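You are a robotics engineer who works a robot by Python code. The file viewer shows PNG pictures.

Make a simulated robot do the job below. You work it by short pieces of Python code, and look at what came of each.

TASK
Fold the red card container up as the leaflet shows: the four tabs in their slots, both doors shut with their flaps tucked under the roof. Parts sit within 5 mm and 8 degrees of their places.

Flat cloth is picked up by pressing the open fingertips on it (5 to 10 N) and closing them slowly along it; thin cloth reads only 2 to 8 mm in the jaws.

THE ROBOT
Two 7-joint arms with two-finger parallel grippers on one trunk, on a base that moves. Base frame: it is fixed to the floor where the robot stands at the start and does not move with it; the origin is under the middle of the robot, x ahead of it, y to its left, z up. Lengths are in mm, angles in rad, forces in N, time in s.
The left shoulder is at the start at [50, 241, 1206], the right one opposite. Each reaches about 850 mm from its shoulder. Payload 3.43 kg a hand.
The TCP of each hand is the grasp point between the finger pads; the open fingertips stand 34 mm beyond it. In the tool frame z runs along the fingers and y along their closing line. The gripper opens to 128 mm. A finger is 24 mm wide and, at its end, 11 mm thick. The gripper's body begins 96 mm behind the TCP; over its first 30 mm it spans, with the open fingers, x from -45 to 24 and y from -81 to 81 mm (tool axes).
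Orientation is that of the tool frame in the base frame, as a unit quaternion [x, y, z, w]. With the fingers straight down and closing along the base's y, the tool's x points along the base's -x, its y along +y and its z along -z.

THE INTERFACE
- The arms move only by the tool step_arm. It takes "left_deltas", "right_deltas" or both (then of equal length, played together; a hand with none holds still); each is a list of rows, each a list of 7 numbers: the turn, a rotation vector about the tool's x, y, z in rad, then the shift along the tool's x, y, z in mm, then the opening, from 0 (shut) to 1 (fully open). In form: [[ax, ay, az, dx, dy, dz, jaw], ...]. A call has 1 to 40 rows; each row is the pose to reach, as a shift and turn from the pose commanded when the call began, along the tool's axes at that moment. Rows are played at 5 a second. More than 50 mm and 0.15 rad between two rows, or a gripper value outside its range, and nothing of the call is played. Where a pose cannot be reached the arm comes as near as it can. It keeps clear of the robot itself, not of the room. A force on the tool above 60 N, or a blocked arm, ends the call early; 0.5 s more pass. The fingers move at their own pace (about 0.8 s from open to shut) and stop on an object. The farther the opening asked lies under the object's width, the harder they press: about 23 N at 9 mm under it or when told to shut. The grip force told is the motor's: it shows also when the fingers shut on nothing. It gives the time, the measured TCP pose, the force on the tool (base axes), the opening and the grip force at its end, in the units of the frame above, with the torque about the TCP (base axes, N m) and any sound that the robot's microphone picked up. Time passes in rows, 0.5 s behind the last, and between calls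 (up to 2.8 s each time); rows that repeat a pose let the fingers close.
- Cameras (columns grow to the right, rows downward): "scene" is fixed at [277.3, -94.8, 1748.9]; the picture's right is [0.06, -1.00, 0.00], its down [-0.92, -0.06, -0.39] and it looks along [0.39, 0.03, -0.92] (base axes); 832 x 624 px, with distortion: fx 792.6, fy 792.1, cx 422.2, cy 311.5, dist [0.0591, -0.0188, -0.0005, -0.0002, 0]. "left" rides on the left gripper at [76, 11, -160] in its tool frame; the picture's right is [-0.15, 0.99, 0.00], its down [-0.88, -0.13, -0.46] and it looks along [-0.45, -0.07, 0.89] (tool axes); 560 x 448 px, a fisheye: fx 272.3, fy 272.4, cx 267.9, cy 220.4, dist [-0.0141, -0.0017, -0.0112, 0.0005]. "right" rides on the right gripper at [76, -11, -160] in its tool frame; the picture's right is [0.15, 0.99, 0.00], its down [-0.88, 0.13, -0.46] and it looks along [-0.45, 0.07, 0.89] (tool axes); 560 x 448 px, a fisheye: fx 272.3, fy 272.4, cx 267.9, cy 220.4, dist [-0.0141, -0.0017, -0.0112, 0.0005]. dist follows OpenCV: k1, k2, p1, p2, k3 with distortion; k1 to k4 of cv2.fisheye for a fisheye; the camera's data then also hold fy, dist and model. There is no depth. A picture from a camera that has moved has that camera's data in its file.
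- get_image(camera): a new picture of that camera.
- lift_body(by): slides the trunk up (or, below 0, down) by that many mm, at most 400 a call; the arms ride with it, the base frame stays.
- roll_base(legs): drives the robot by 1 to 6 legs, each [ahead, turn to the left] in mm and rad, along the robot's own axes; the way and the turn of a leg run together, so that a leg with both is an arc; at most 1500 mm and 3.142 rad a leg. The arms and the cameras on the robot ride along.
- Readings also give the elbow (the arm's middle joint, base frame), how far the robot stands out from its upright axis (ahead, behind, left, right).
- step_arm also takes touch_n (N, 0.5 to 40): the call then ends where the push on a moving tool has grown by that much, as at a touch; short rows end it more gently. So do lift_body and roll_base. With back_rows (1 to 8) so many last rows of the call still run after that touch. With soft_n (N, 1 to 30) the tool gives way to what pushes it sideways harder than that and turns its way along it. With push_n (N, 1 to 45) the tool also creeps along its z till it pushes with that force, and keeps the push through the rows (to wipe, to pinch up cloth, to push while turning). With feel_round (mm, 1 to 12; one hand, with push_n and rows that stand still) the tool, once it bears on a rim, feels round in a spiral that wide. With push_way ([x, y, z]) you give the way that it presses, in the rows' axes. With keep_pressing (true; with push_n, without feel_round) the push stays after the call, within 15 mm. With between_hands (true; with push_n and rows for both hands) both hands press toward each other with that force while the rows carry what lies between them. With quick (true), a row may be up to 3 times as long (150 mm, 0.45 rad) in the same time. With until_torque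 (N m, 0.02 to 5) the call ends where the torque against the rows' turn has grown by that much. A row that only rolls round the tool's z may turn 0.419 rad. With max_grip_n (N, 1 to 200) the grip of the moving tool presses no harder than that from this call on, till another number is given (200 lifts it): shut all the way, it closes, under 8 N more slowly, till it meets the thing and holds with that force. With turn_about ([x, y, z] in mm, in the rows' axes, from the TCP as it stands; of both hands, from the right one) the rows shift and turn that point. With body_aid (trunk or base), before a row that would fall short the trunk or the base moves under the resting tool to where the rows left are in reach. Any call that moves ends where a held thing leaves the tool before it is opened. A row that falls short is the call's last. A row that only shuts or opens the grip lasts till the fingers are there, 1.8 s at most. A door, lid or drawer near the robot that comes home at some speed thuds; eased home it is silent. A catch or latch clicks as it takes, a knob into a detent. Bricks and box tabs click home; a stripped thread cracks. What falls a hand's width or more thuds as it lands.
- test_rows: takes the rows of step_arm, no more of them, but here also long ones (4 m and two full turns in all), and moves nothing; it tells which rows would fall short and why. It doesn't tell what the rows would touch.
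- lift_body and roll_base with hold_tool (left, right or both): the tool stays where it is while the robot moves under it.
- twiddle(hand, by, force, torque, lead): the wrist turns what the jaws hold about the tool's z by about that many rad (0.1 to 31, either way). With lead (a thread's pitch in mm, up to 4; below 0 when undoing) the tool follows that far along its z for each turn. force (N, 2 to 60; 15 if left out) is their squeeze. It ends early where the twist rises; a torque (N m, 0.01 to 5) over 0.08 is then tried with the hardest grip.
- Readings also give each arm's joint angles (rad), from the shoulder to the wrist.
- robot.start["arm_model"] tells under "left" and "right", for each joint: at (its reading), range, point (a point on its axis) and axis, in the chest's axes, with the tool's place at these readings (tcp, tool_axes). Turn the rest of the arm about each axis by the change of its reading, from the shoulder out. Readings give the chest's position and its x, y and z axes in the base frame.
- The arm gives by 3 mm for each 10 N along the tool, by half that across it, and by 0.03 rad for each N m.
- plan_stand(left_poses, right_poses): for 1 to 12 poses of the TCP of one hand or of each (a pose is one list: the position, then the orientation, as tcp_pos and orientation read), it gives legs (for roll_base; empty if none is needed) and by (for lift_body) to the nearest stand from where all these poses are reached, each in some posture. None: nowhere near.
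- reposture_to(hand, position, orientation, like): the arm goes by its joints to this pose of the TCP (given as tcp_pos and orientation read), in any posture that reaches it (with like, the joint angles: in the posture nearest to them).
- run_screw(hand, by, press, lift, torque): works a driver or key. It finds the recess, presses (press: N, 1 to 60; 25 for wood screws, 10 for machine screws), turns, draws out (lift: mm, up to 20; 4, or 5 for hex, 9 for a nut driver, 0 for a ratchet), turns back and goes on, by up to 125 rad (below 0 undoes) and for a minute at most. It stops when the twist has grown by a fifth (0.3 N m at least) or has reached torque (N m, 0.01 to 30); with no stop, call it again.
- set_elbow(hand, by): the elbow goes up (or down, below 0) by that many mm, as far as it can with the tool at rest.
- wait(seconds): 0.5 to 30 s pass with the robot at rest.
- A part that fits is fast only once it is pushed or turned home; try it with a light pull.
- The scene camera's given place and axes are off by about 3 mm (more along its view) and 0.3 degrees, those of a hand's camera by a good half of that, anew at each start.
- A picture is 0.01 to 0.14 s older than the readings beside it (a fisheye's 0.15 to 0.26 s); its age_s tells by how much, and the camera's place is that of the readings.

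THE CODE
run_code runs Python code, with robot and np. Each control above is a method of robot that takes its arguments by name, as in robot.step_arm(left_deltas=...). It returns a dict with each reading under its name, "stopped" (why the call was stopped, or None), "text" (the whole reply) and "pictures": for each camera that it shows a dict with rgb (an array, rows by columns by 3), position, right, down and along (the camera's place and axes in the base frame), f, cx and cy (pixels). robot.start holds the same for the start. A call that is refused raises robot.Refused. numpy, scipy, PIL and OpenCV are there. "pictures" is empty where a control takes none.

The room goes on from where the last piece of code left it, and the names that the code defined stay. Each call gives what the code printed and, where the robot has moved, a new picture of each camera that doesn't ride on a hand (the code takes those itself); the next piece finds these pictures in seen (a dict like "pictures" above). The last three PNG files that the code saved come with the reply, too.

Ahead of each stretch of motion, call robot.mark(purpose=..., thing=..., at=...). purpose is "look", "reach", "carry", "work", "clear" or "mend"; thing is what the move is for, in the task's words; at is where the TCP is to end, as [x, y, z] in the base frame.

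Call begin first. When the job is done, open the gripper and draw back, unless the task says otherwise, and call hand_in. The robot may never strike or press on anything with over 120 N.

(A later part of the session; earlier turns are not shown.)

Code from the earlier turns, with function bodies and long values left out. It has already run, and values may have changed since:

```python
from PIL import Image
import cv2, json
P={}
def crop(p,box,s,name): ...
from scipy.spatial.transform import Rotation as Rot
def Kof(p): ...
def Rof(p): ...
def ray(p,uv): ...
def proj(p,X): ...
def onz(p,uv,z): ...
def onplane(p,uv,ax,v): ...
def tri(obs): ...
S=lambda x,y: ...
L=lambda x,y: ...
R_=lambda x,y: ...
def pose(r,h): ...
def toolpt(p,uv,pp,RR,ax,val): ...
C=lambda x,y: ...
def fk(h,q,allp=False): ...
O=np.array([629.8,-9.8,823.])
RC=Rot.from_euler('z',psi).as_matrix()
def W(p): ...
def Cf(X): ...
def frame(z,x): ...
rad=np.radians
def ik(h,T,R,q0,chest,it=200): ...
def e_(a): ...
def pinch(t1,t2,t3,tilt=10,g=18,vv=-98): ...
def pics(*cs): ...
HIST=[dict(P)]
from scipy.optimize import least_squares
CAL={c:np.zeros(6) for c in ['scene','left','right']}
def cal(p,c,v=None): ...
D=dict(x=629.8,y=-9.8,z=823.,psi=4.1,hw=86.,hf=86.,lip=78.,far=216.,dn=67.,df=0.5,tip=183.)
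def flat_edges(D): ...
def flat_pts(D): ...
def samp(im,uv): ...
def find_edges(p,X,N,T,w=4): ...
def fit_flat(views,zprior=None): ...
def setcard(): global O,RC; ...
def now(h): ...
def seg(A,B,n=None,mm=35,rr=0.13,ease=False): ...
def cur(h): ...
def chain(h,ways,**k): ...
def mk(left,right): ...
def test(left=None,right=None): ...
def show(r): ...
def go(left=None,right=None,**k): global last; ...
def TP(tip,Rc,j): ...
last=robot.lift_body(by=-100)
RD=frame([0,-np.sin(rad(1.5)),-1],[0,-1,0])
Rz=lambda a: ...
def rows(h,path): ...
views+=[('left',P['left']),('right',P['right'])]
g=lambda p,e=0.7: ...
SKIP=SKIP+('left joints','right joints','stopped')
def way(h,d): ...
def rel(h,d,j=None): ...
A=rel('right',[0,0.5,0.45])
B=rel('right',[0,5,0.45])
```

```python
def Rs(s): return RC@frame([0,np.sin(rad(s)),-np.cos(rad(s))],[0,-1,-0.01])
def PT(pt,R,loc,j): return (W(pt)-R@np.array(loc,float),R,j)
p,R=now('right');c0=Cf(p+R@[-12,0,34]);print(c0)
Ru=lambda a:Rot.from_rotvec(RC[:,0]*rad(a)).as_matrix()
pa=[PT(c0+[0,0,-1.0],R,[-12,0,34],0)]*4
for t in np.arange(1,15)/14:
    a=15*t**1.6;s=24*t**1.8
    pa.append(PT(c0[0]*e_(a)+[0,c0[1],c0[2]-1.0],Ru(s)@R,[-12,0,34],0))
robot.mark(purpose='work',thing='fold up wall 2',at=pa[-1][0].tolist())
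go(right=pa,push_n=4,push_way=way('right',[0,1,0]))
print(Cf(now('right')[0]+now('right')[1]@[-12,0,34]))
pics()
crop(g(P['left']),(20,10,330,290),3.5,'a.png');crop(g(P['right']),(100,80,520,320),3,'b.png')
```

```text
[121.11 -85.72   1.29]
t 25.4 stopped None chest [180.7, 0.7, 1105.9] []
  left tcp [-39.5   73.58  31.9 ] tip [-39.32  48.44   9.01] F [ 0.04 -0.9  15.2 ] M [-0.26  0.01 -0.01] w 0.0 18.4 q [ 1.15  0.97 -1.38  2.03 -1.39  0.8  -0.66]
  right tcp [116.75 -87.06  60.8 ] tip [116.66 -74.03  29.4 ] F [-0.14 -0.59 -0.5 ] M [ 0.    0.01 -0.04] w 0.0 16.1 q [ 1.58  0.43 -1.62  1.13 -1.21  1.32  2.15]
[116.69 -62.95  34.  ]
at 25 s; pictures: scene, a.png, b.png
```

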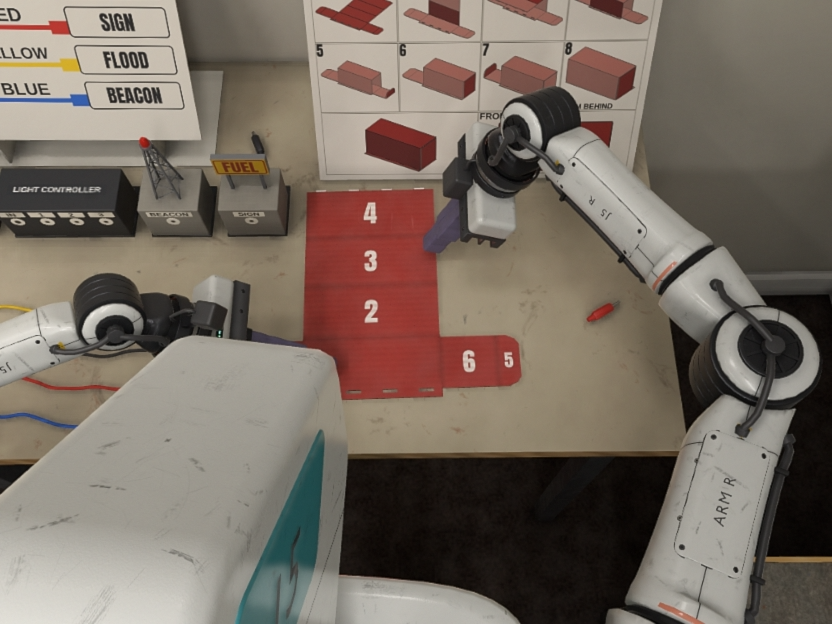

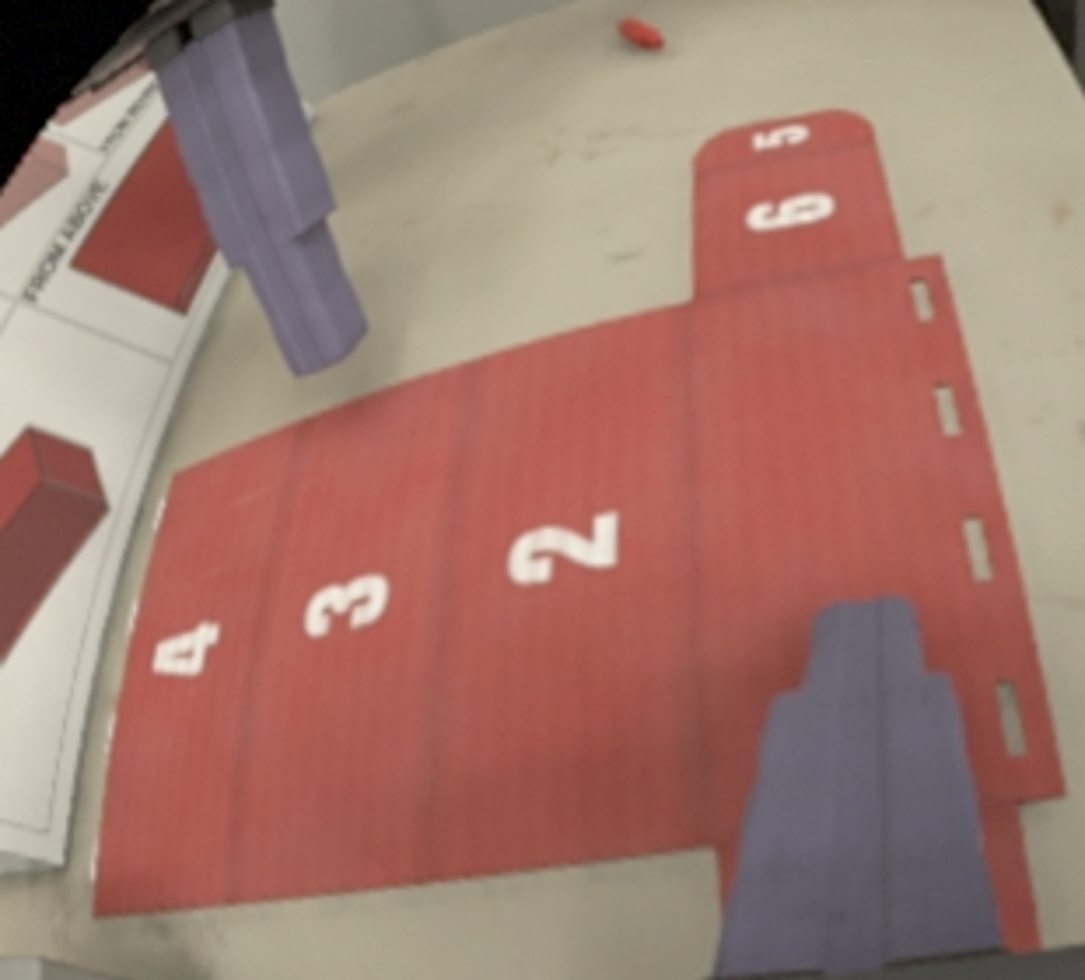

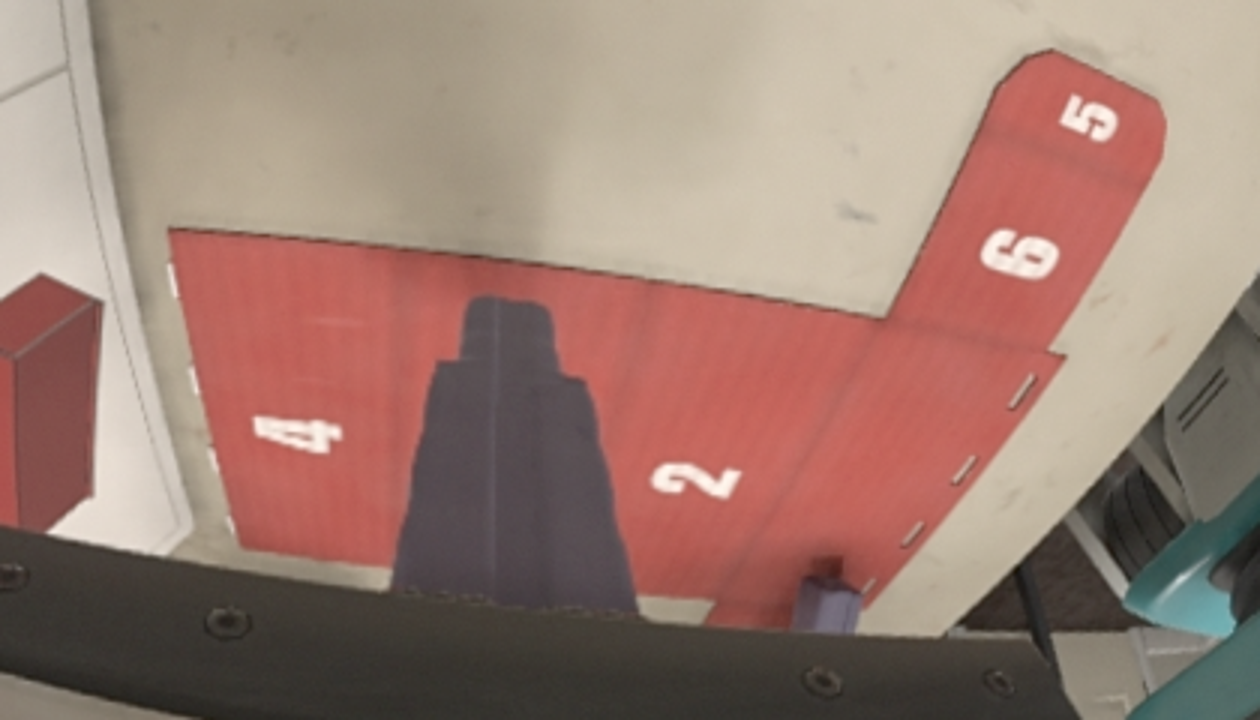

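```python
def fit_pose(vs,ks=('x','y','psi')):
    for w in [8,5,4]:
        X,N,T=flat_pts(D);obs=[find_edges(cal(p,c),X,N,T,w) for c,p in vs]
        def res(v):
            d=dict(D);d.update(zip(ks,v));X=flat_pts(d)[0]
            return np.concatenate([((proj(cal(p,c),X[ii])-uv)*n).sum(1) for (c,p),(ii,uv,n) in zip(vs,obs)])
        s=least_squares(res,[D[k] for k in ks],loss='soft_l1');D.update(zip(ks,s.x))
    print(s.x,np.std(s.fun),[len(o[0]) for o in obs]);setcard()
def rectify(p,u0,u1,v0,v1,z=0,s=5):
    uu,vv=np.meshgrid(np.arange(u1,u0,-1/s),np.arange(v1,v0,-1/s),indexing='ij')
    X=O+np.stack([uu,vv,0*uu+z],-1).reshape(-1,3)@RC.T
    uv=proj(p,X).reshape(*uu.shape,2).astype(np.float32)
    return cv2.remap(p['rgb'],uv[...,0],uv[...,1],cv2.INTER_CUBIC)
# crease positions from the first pictures
for c,p in [views[0],views[-2]]:
    im=rectify(cal(p,c),-85,225,-190,190,s=4).astype(float)
    uu=np.arange(225,-85,-.25);vv=np.arange(190,-190,-.25)
    pr=im[:,(vv<-20)&(vv>-78),0].mean(1)
    print(c,[float(uu[m][np.argmin(pr[m])]) for m in [abs(uu-k)<8 for k in(0,73,143)]])
    pr=im[(uu<-3)&(uu>-62),:,0].mean(0)
    print([float(vv[m][np.argmin(pr[m])]) for m in [abs(vv-k)<6 for k in(-155,-86,86,155)]])
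    for v in(-66,-22,22,66):
        pr=im[:,abs(vv-v)<5,1].mean(1);m=(uu<-58)&(uu>-74.5);w=np.clip(pr[m]-np.median(pr[m])-10,0,None);print('slot',(w*uu[m]).sum()/w.sum(),(w>w.max()/2).sum()/4,end=' ')
    print()
fit_pose([(c,P[c]) for c in P])
Image.fromarray(np.hstack([rectify(cal(P[c],c),-85,225,-100,100,s=2.5) for c in P])).save('a.png')
show(last)
```

```text
scene [1.0, 73.0, 144.0]
[-154.5, -85.5, 84.75, 155.25]
slot -68.92920225857824 2.5 slot -68.82050538807802 2.5 slot -68.69700944386149 2.75 slot -68.87023768907085 2.5 
left [1.0, 73.5, 145.0]
[-157.75, -87.75, 91.25, 156.75]
slot -69.22881311612583 3.75 slot -69.19691340606973 3.5 slot -69.29943024330152 3.75 slot -68.85598781345207 3.25 
[632.42  -5.23   5.48] 0.8936574951105379 [162, 196, 90]
t 25.4 stopped None chest [180.7, 0.7, 1105.9] []
  left tcp [-39.33  72.97  31.9 ] tip [-39.76  47.84   9.01] F [ 0.01 -0.91 15.2 ] M [-0.26  0.01 -0.01] w 0.0 18.4 q [ 1.15  0.97 -1.38  2.03 -1.39  0.8  -0.66]
  right tcp [112.97 -91.42  60.8 ] tip [113.2 -78.4  29.4] F [-0.16 -0.59 -0.5 ] M [ 0.    0.01 -0.04] w 0.0 16.1 q [ 1.58  0.43 -1.62  1.13 -1.21  1.32  2.15]
at 25 s; pictures: a.png
```

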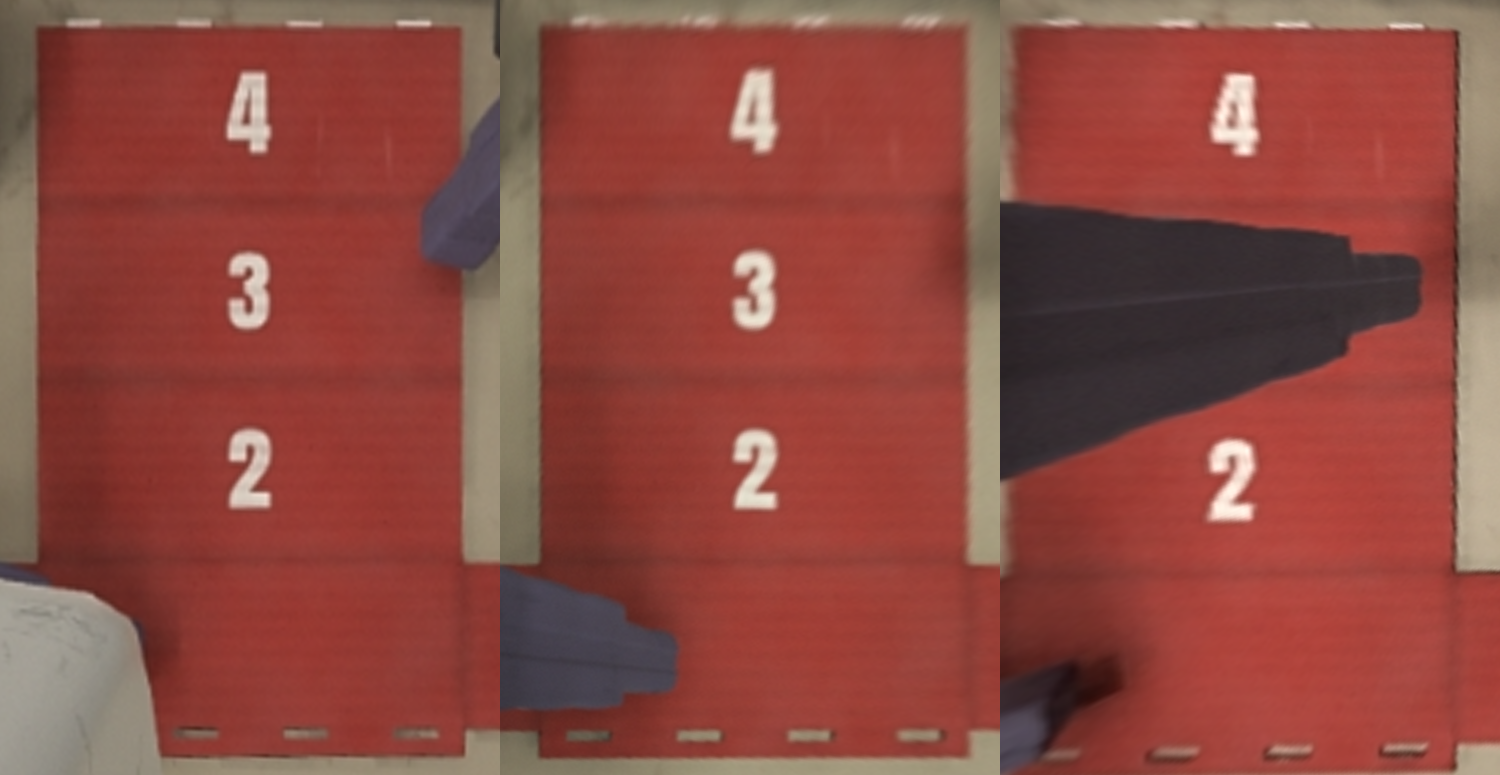

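```python
old=dict(P);pics()
print([np.abs(P[c]['rgb'].astype(float)-old[c]['rgb']).mean() for c in P],[P[c]['position']-old[c]['position'] for c in P])
POS=[np.array([630.95,-6.86,4.09]),np.array([D['x'],D['y'],D['psi']])]
V=[(c,p,0) for c,p in views]+[(c,HIST[4][c],0) for c in('left','right')]+[(c,P[c],1) for c in P]
def bundle(V,zp=822.0,jit=(.5,2)):
    ks=['z','hw','hf','lip','far','dn','tip'];nk=len(ks);npo=3*len(POS)
    def dd(v,k):
        d=dict(D);d.update(zip(ks,v));d.update(zip(('x','y','psi'),v[nk+3*k:nk+3*k+3]));return d
    v0=np.r_[[D[k] for k in ks],np.concatenate(POS),np.concatenate(list(CAL.values())),np.zeros(6*len(V))];b=nk+npo
    ci={c:i for i,c in enumerate(CAL)}
    cam=lambda v,j:cal(V[j][1],V[j][0],v[b+6*ci[V[j][0]]:][:6]+v[b+18+6*j:][:6])
    for w in [7,4,4]:
        obs=[find_edges(cam(v0,j),*flat_pts(dd(v0,k)),w) for j,(c,p,k) in enumerate(V)]
        def res(v):
            Xs=[flat_pts(dd(v,k))[0] for k in range(len(POS))];r=[]
            for j,((c,p,k),(ii,uv,n)) in enumerate(zip(V,obs)):
                r.append(((proj(cam(v,j),Xs[k][ii])-uv)*n).sum(1)/0.8)
                r.append(v[b+18+6*j:][:6]/(np.repeat(jit,3)*(0.01 if c=='scene' else 1)))
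            for c in CAL: r.append(v[b+6*ci[c]:][:6]/(np.array([2,2,4,4,4,4])*(1 if c=='scene' else .6)))
            r.append([(v[0]-zp)/0.7]);return np.concatenate(r)
        s=least_squares(res,v0,loss='soft_l1',f_scale=2);v0=s.x
    D.update(zip(ks,v0))
    for k in range(len(POS)): POS[k]=v0[nk+3*k:][:3]
    D.update(zip(('x','y','psi'),POS[-1]));setcard()
    for c in CAL: CAL[c]=v0[b+6*ci[c]:][:6]
    print({k:round(float(x),2) for k,x in D.items()},CAL,np.std(s.fun)*.8)
    for j,(c,p,k) in enumerate(V): print(c,len(obs[j][0]),v0[b+18+6*j:][:6])
bundle(V)
Image.fromarray(np.hstack([rectify(cal(P[c],c),-85,225,-100,100,s=2.5) for c in P])).save('a.png')
show(last)
```

```text
[np.float64(0.7985578207182774), np.float64(1.0928225977891157), np.float64(1.2200387967687074)] [array([0., 0., 0.]), array([0., 0., 0.]), array([0., 0., 0.])]
{'x': 632.8, 'y': -5.65, 'z': 820.72, 'psi': 5.56, 'hw': 85.17, 'hf': 85.94, 'lip': 75.5, 'far': 216.25, 'dn': 64.76, 'df': -2.1, 'tip': 182.26} {'scene': array([-0.78, -4.81, 10.77,  2.1 ,  1.66,  0.05]), 'left': array([-0.01, -2.07, -0.97,  4.07, -0.12,  0.55]), 'right': array([ 1.22,  1.8 ,  0.34, -3.47,  1.9 ,  3.36])} 0.2863786558704799
scene 243 [-0. -0.  0.  0.  0.  0.]
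left 85 [ 0.06  0.02  0.15 -0.29 -0.43  0.49]
right 77 [ 0.1   0.28  0.06  2.45 -0.96 -1.3 ]
left 205 [-0.09 -0.09 -0.98 -0.47  2.04  0.57]
right 188 [ 0.04  0.08 -0.37  1.57 -0.73 -2.36]
left 205 [-0.05 -0.42  0.86  1.08 -0.73 -0.57]
right 107 [-0.03 -0.74 -0.46 -1.06 -1.5   3.94]
left 197 [ 0.05  0.11 -0.08  0.86 -0.6   0.06]
right 104 [ 0.13 -0.05  0.05 -0.63  2.47 -0.45]
scene 162 [ 0. -0. -0. -0. -0. -0.]
left 195 [ 0.03  0.07 -0.07  1.07 -0.16 -0.18]
right 167 [ -0.06   0.65   0.92 -14.77   2.59   4.  ]
t 25.4 stopped None chest [180.7, 0.7, 1105.9] []
  left tcp [-39.56  73.47  31.68] tip [-40.02  48.34   8.78] F [ 0.01 -0.91 15.2 ] M [-0.26  0.02 -0.01] w 0.0 18.4 q [ 1.15  0.97 -1.38  2.03 -1.39  0.8  -0.66]
  right tcp [112.5  -91.14  60.58] tip [112.75 -78.11  29.17] F [-0.16 -0.59 -0.5 ] M [ 0.    0.01 -0.04] w 0.0 16.1 q [ 1.58  0.43 -1.62  1.13 -1.21  1.32  2.15]
at 25 s; pictures: a.png
```

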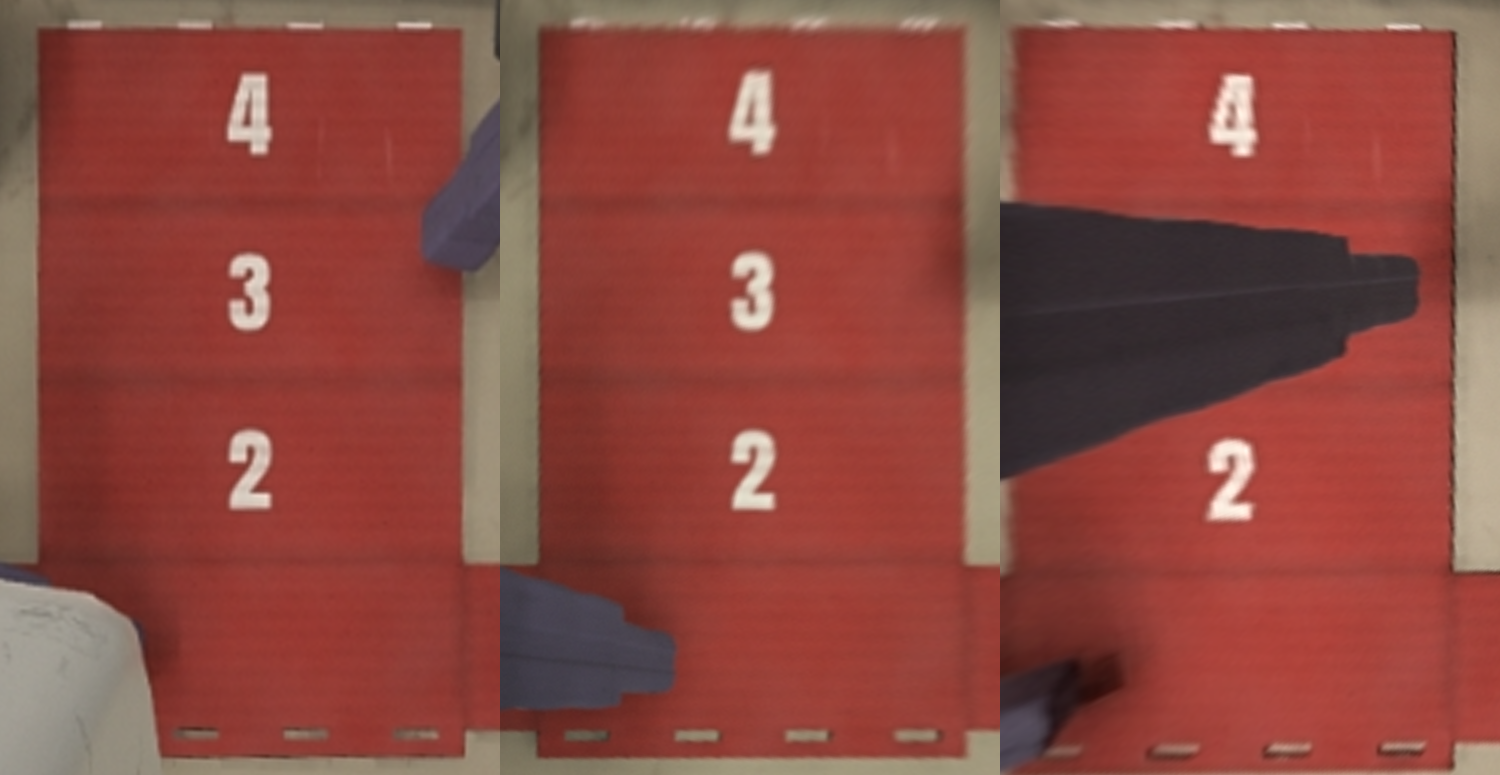

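```python
def dpose(k):
    d=dict(D);d.update(zip(('x','y','psi'),POS[k]));return d
ims=[]
for c,p,k in V[5:]:
    if c=='scene':continue
    X,N,T=flat_pts(dpose(k));v=np.zeros(6)
    for w in[8,5,4]:
        ii,uv,n=find_edges(cal(p,c,v),X,N,T,w)
        s=least_squares(lambda v:np.r_[((proj(cal(p,c,v),X[ii])-uv)*n).sum(1),v*.01],v,loss='soft_l1');v=s.x
    print(c,len(ii),v,np.std(s.fun),'dpos',cal(p,c,v)['position']-p['position'])
    if c=='right':
        im=cv2.resize(p['rgb'][100:320,140:500],None,fx=4,fy=4,interpolation=cv2.INTER_CUBIC)
        for u in proj(p,X): cv2.circle(im,tuple(np.round((u-[140,100]+.5)*4).astype(int).tolist()),2,(0,255,0),-1)
        ims.append(im)
Image.fromarray(ims[0]).save('a.png');Image.fromarray(ims[-1]).save('b.png')
```

```text
left 205 [-0.01 -2.98 -0.15  6.96 -0.64 -0.08] 0.1596704239648246 dpos [-0.19 -2.75  1.15]
right 106 [ 1.48 -0.26 -0.31  1.19  1.26  8.36] 0.17268305216673943 dpos [-1.37 -0.67  0.16]
left 197 [-0.36 -2.31 -1.5   6.43 -2.17  0.61] 0.17268753654077565 dpos [ 0.05 -1.65  2.23]
right 103 [ 3.57  0.93 -0.29  0.18 12.31  3.86] 0.21434400773965256 dpos [-3.64 -0.07  0.69]
left 195 [-0.36 -2.41 -1.51  6.93 -1.64  0.28] 0.17599863172135968 dpos [ 0.05 -1.74  2.28]
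right 172 [  1.5    3.37   1.14 -21.62   5.27   9.18] 0.24285231914929767 dpos [-2.18  2.67  1.74]
at 25 s; pictures: a.png, b.png
```

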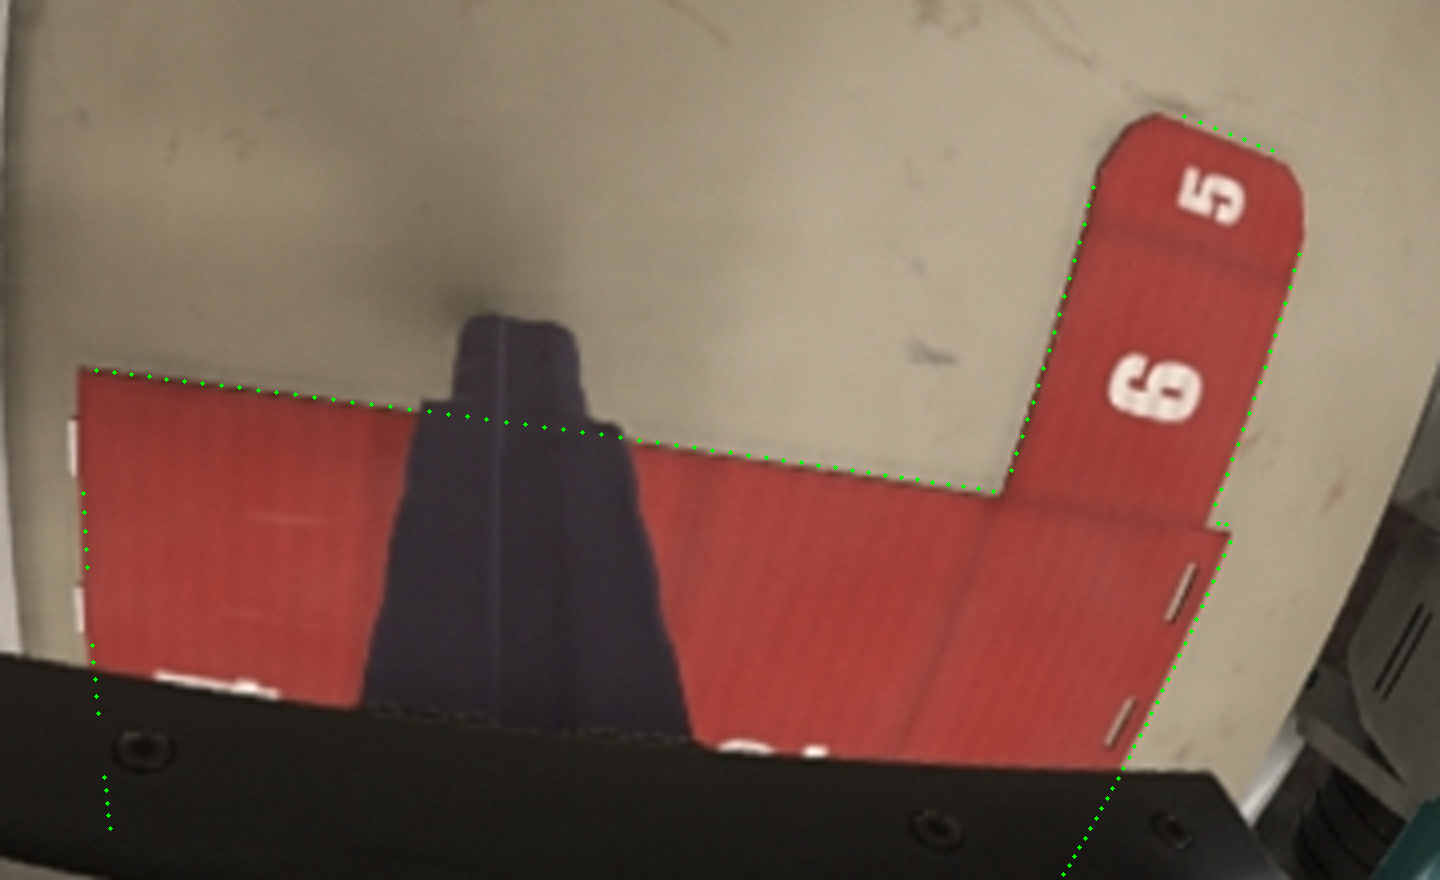

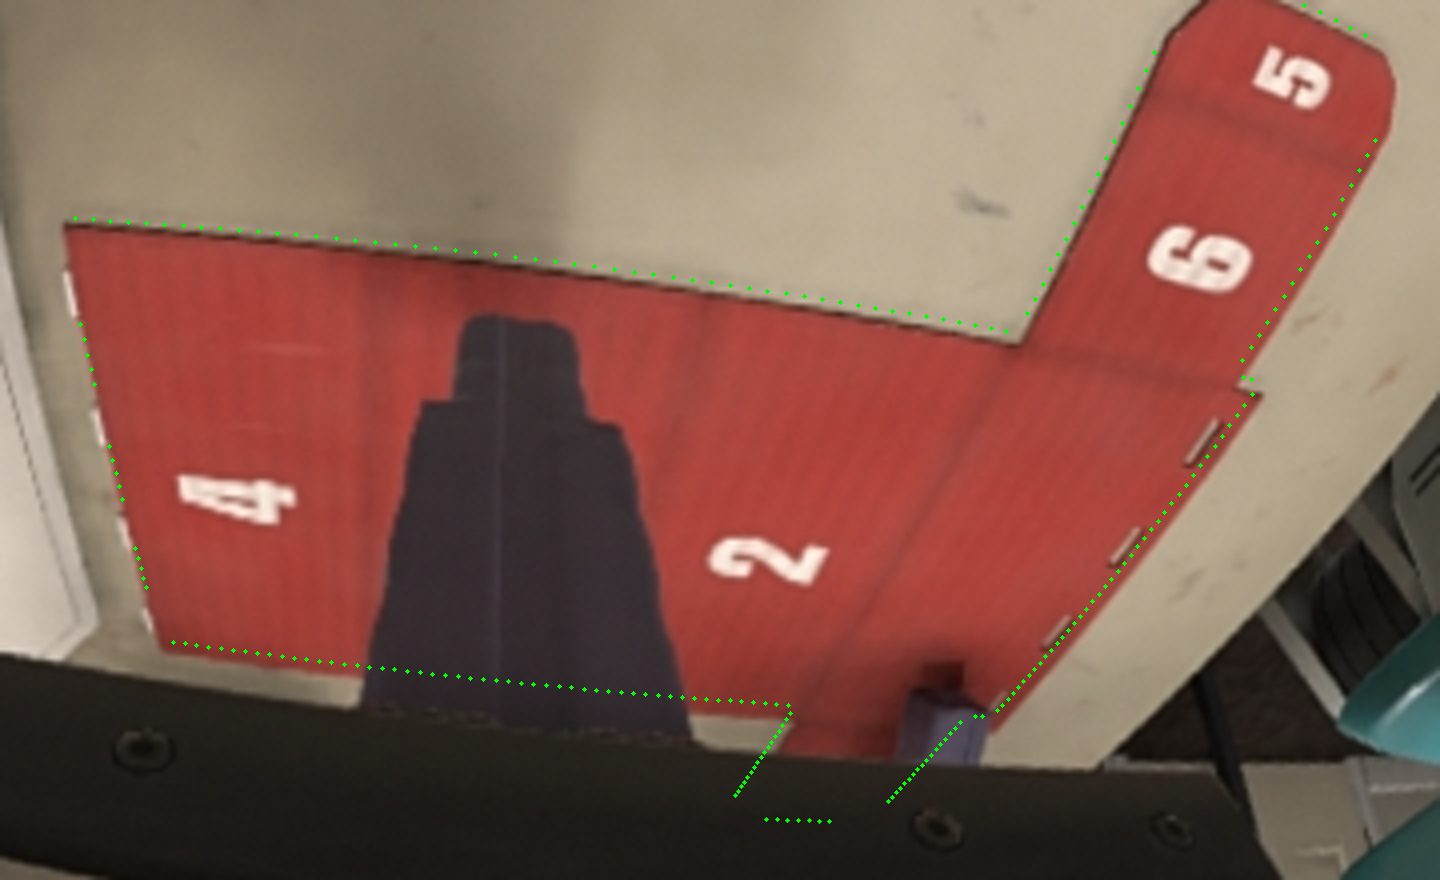

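```python
V=V[:-1];bundle(V)
robot.mark(purpose='mend',thing='hold down the floor of the red card container',at=now('left')[0].tolist())
go(left=[cur('left')]*4,push_n=28,push_way=way('left',[0,0,-1]),keep_pressing=True)
def Rp(s): return RC@frame([0,np.sin(rad(s)),-np.cos(rad(s))],[1,0,0])
PE=[0,64,34]
A=PT([122,-89,16],Rp(3),PE,1);A2=PT([122,-89,6],Rp(3),PE,1)
pa=[(a,b,1) for a,b,c in chain('right',[A],rr=0.14)]+seg(A,A2,n=2)+[A2]
print(min(min(Cf(p+R@[x,y,34])[2] for x in(-12,12) for y in(-75,75)) for p,R,j in pa))
test(right=pa)
robot.mark(purpose='mend',thing='edge of panel 3',at=A2[0].tolist())
go(right=pa)
pe=lambda:Cf(now('right')[0]+now('right')[1]@PE)
print(pe());pics()
crop(g(P['left']),(20,10,330,290),3.5,'a.png');crop(g(P['right']),(60,60,500,340),3,'b.png')
```

```text
{'x': 632.69, 'y': -5.35, 'z': 821.51, 'psi': 5.56, 'hw': 85.26, 'hf': 86.05, 'lip': 75.55, 'far': 216.97, 'dn': 64.77, 'df': -2.1, 'tip': 182.58} {'scene': array([-0.89, -3.68,  8.64,  0.58,  1.71, -0.32]), 'left': array([ 0.02, -2.27, -2.29,  5.21, -0.28,  0.16]), 'right': array([ 1.39,  0.91, -1.37,  0.36,  2.11,  1.95])} 0.23026236937821765
scene 243 [-0. -0.  0.  0.  0.  0.]
left 85 [ 0.12  0.    0.16 -0.49 -0.91  0.51]
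right 77 [ 0.12  0.14  0.11  0.8  -0.91 -0.99]
left 205 [-0.02 -0.04 -1.06 -0.13  1.51  0.45]
right 188 [ 0.03 -0.   -0.28  0.57 -0.5  -1.44]
left 205 [-0.1  -0.46  0.84  1.13 -0.47 -0.75]
right 107 [-0.08 -0.34 -0.18 -0.9  -0.17  4.98]
left 198 [-0.01  0.09 -0.06  0.87 -0.33 -0.08]
right 104 [ 0.14  0.35  0.3  -0.22  4.22  0.45]
scene 162 [ 0. -0. -0. -0. -0. -0.]
left 195 [ 0.02  0.08 -0.1   1.17  0.07 -0.02]
t 26.4 stopped None chest [179.2, -0.1, 1107.1] []
  left tcp [-39.08  72.03  31.09] tip [-39.3   46.57   8.55] F [ 0.56  0.55 27.3 ] M [-0.49  0.03 -0.01] w 0.0 18.5 q [ 1.13  0.97 -1.38  2.02 -1.39  0.79 -0.68]
  right tcp [112.09 -91.39  59.79] tip [112.27 -78.41  28.36] F [-0.31 -0.07 -0.7 ] M [ 0.01 -0.    0.03] w 0.0 15.8 q [ 1.58  0.43 -1.62  1.13 -1.22  1.32  2.15]
5.424304481327567
every row is in reach
t 30.1 stopped None chest [179.3, -0.1, 1107.0] []
  left tcp [-39.    71.82  31.09] tip [-39.16  46.31   8.6 ] F [-0.02 -0.2  27.2 ] M [-0.48 -0.   -0.01] w 0.0 17.9 q [ 1.13  0.97 -1.38  2.02 -1.39  0.79 -0.68]
  right tcp [122.76 -27.23  43.49] tip [122.98 -25.47   9.53] F [ 0.86  0.62 -0.6 ] M [-0.01  0.   -0.04] w 128.1 0.2 q [ 1.61  0.06 -1.68  0.88 -1.44  1.48  0.72]
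[122.93 -89.38   6.22]
at 30 s; pictures: scene, a.png, b.png
```

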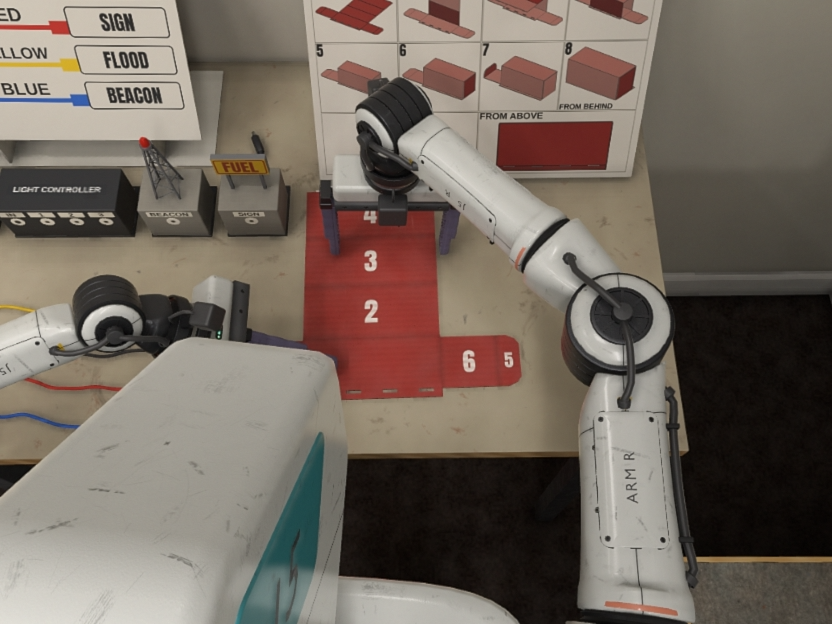

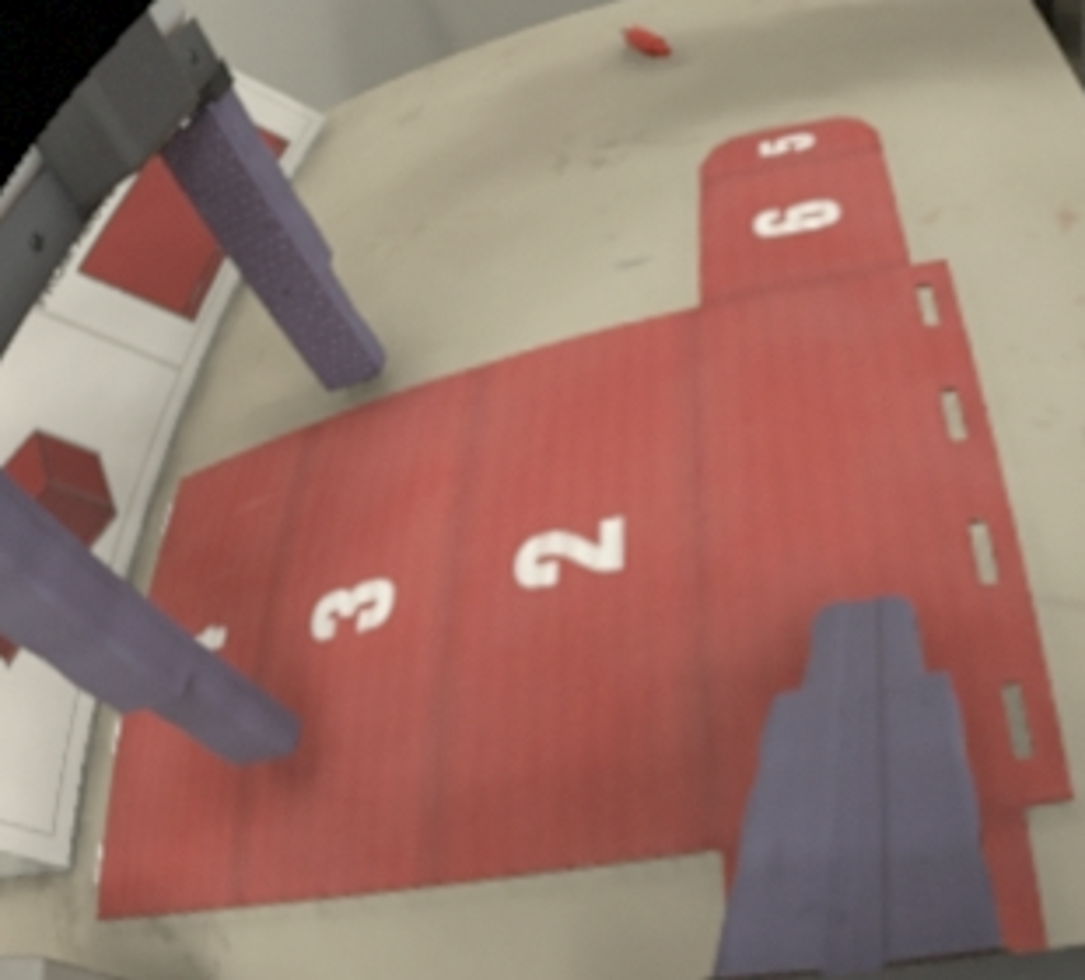

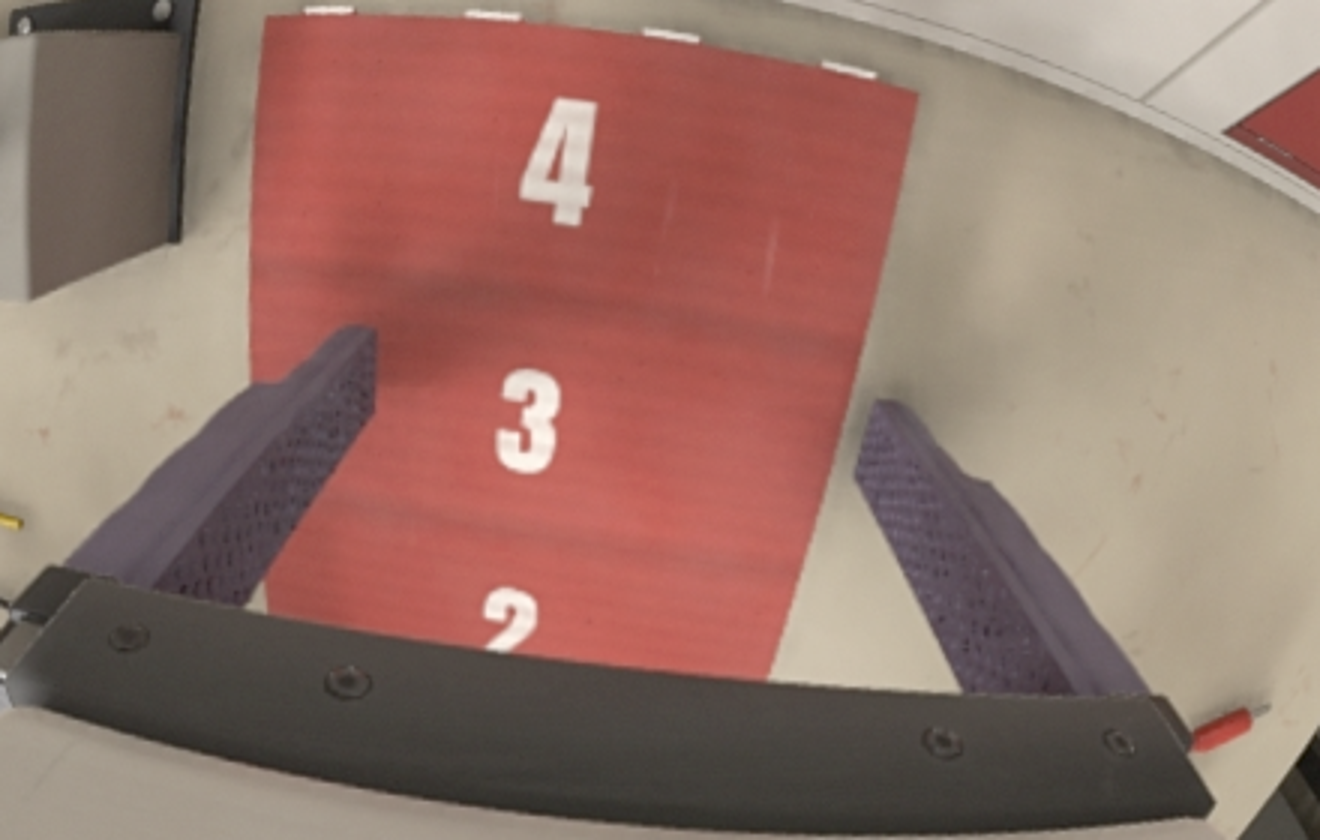

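```python
A=PT([122.5,-87.3,2],Rp(3),PE,1);B=PT([122.5,-87.3,-5],Rp(3),PE,1)
go(right=chain('right',[A],mm=2.5)+seg(A,B,mm=0.8),touch_n=3);print(pe())
A=rel('right',[0,4,0.1])
go(right=chain('right',[A],mm=1)+[A,A]);print(pe());pics()
crop(g(P['left']),(70,60,190,160),8,'a.png');crop(g(P['right']),(300,160,420,260),8,'b.png')
```

```text
t 32.3 stopped stopped in row 8 (right hand): the force on the tool changed by as much as was asked; the commanded pose now lies on the row's line, as far along as the tool got chest [179.3, -0.2, 1107.0] []
  left tcp [-39.    71.82  31.09] tip [-39.16  46.31   8.6 ] F [-0.45 -0.46 27.5 ] M [-0.43 -0.01  0.  ] w 0.0 17.8 q [ 1.13  0.97 -1.38  2.02 -1.39  0.79 -0.68]
  right tcp [124.26 -26.27  36.89] tip [124.21 -24.5    2.93] F [-0.44 -0.36  0.4 ] M [-0.03 -0.01 -0.04] w 128.1 0.1 q [ 1.59  0.04 -1.68  0.85 -1.44  1.47  0.71]
[124.14 -88.41  -0.4 ]
t 33.7 stopped None chest [179.3, -0.3, 1107.0] []
  left tcp [-39.    71.82  31.09] tip [-39.16  46.31   8.6 ] F [-0.53 -0.25 26.5 ] M [-0.45  0.02 -0.01] w 0.0 18.0 q [ 1.13  0.97 -1.38  2.02 -1.39  0.79 -0.68]
  right tcp [123.77 -23.01  36.69] tip [123.79 -21.31   2.73] F [-0.24 -1.48  0.9 ] M [-0.11  0.01 -0.02] w 128.1 0.1 q [ 1.59  0.03 -1.68  0.84 -1.44  1.48  0.71]
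[123.59 -85.22  -0.47]
at 34 s; pictures: scene, a.png, b.png
```

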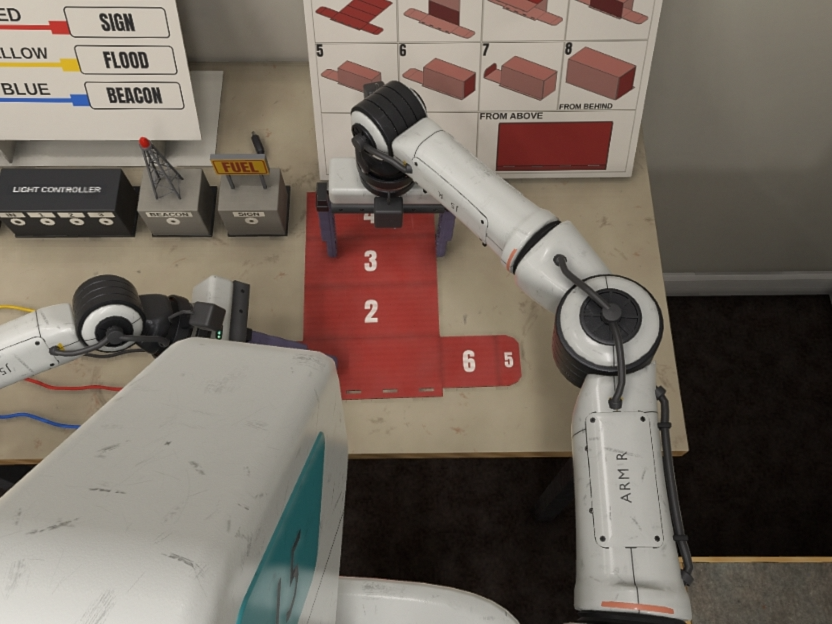

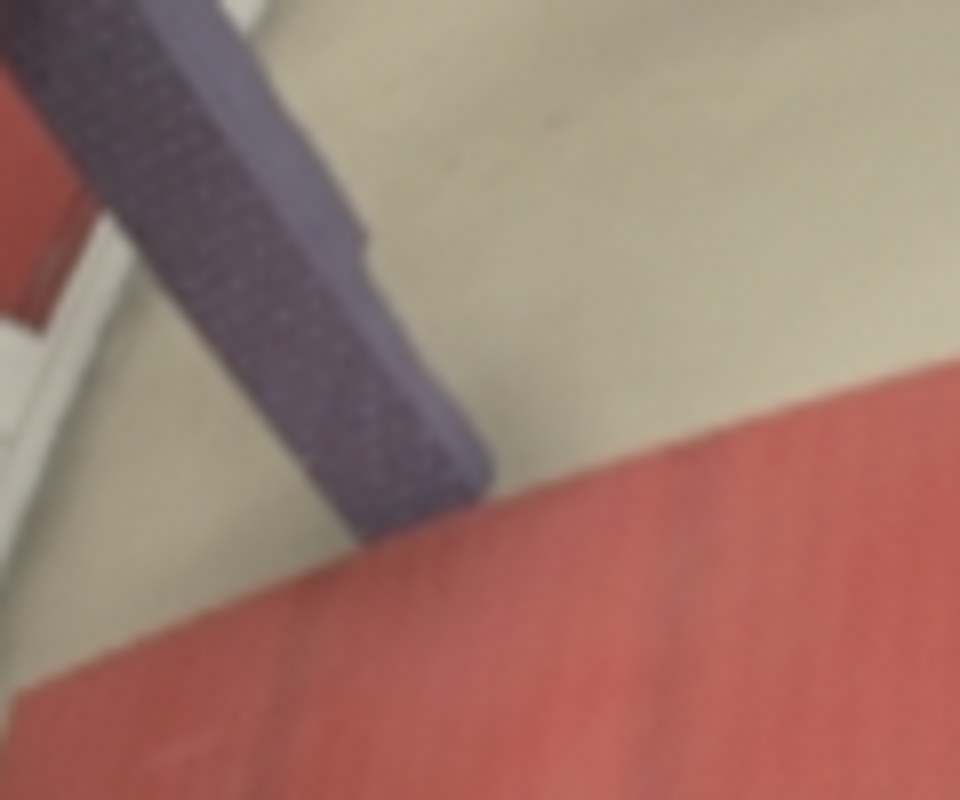

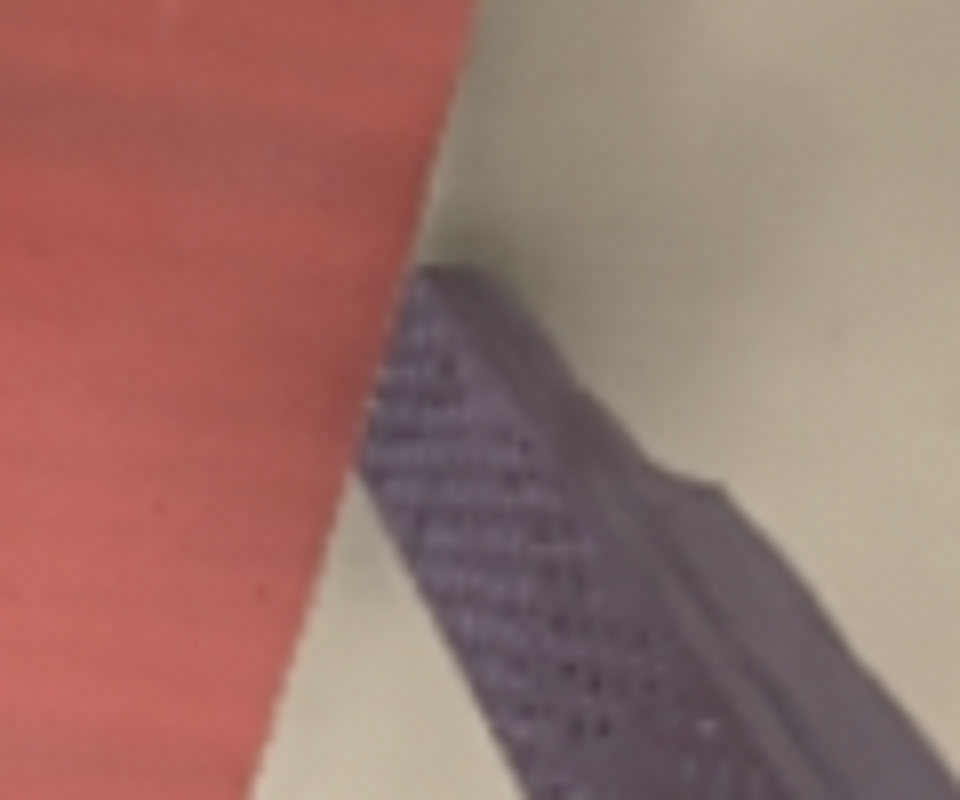

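```python
p,R=now('right');c0=pe()
pa=[cur('right')]*3
for t in np.arange(1,15)/14:
    s=3+42*t**1.25;z=11*(np.sin(rad(s))-np.sin(rad(3)))+7*t**3
    pa.append(PT(c0+[-z*z/2/123,0,z],Ru(s-3)@R,PE,1))
pa.append(pa[-1])
test(right=pa)
robot.mark(purpose='work',thing='fold up wall 2',at=pa[-1][0].tolist())
go(right=pa,push_n=3.5,push_way=way('right',[0,1,0]));print(pe());pics()
crop(g(P['left']),(20,10,330,290),3.5,'a.png');crop(g(P['right']),(60,60,500,340),3,'b.png')
```

```text
every row is in reach
t 37.8 stopped None chest [179.3, -0.1, 1107.0] []
  left tcp [-38.88  72.01  31.09] tip [-39.04  46.5    8.6 ] F [-0.3   0.03 26.6 ] M [-0.46 -0.03 -0.01] w 0.0 18.0 q [ 1.13  0.97 -1.38  2.02 -1.39  0.79 -0.68]
  right tcp [122.78 -45.62  88.59] tip [122.53 -21.58  64.54] F [-0.57  0.36 -0.1 ] M [0.01 0.01 0.  ] w 128.1 0.0 q [ 1.39  0.43 -1.31  1.02 -1.09  1.3   0.4 ]
[122.5  -66.85  19.3 ]
at 38 s; pictures: scene, a.png, b.png
```

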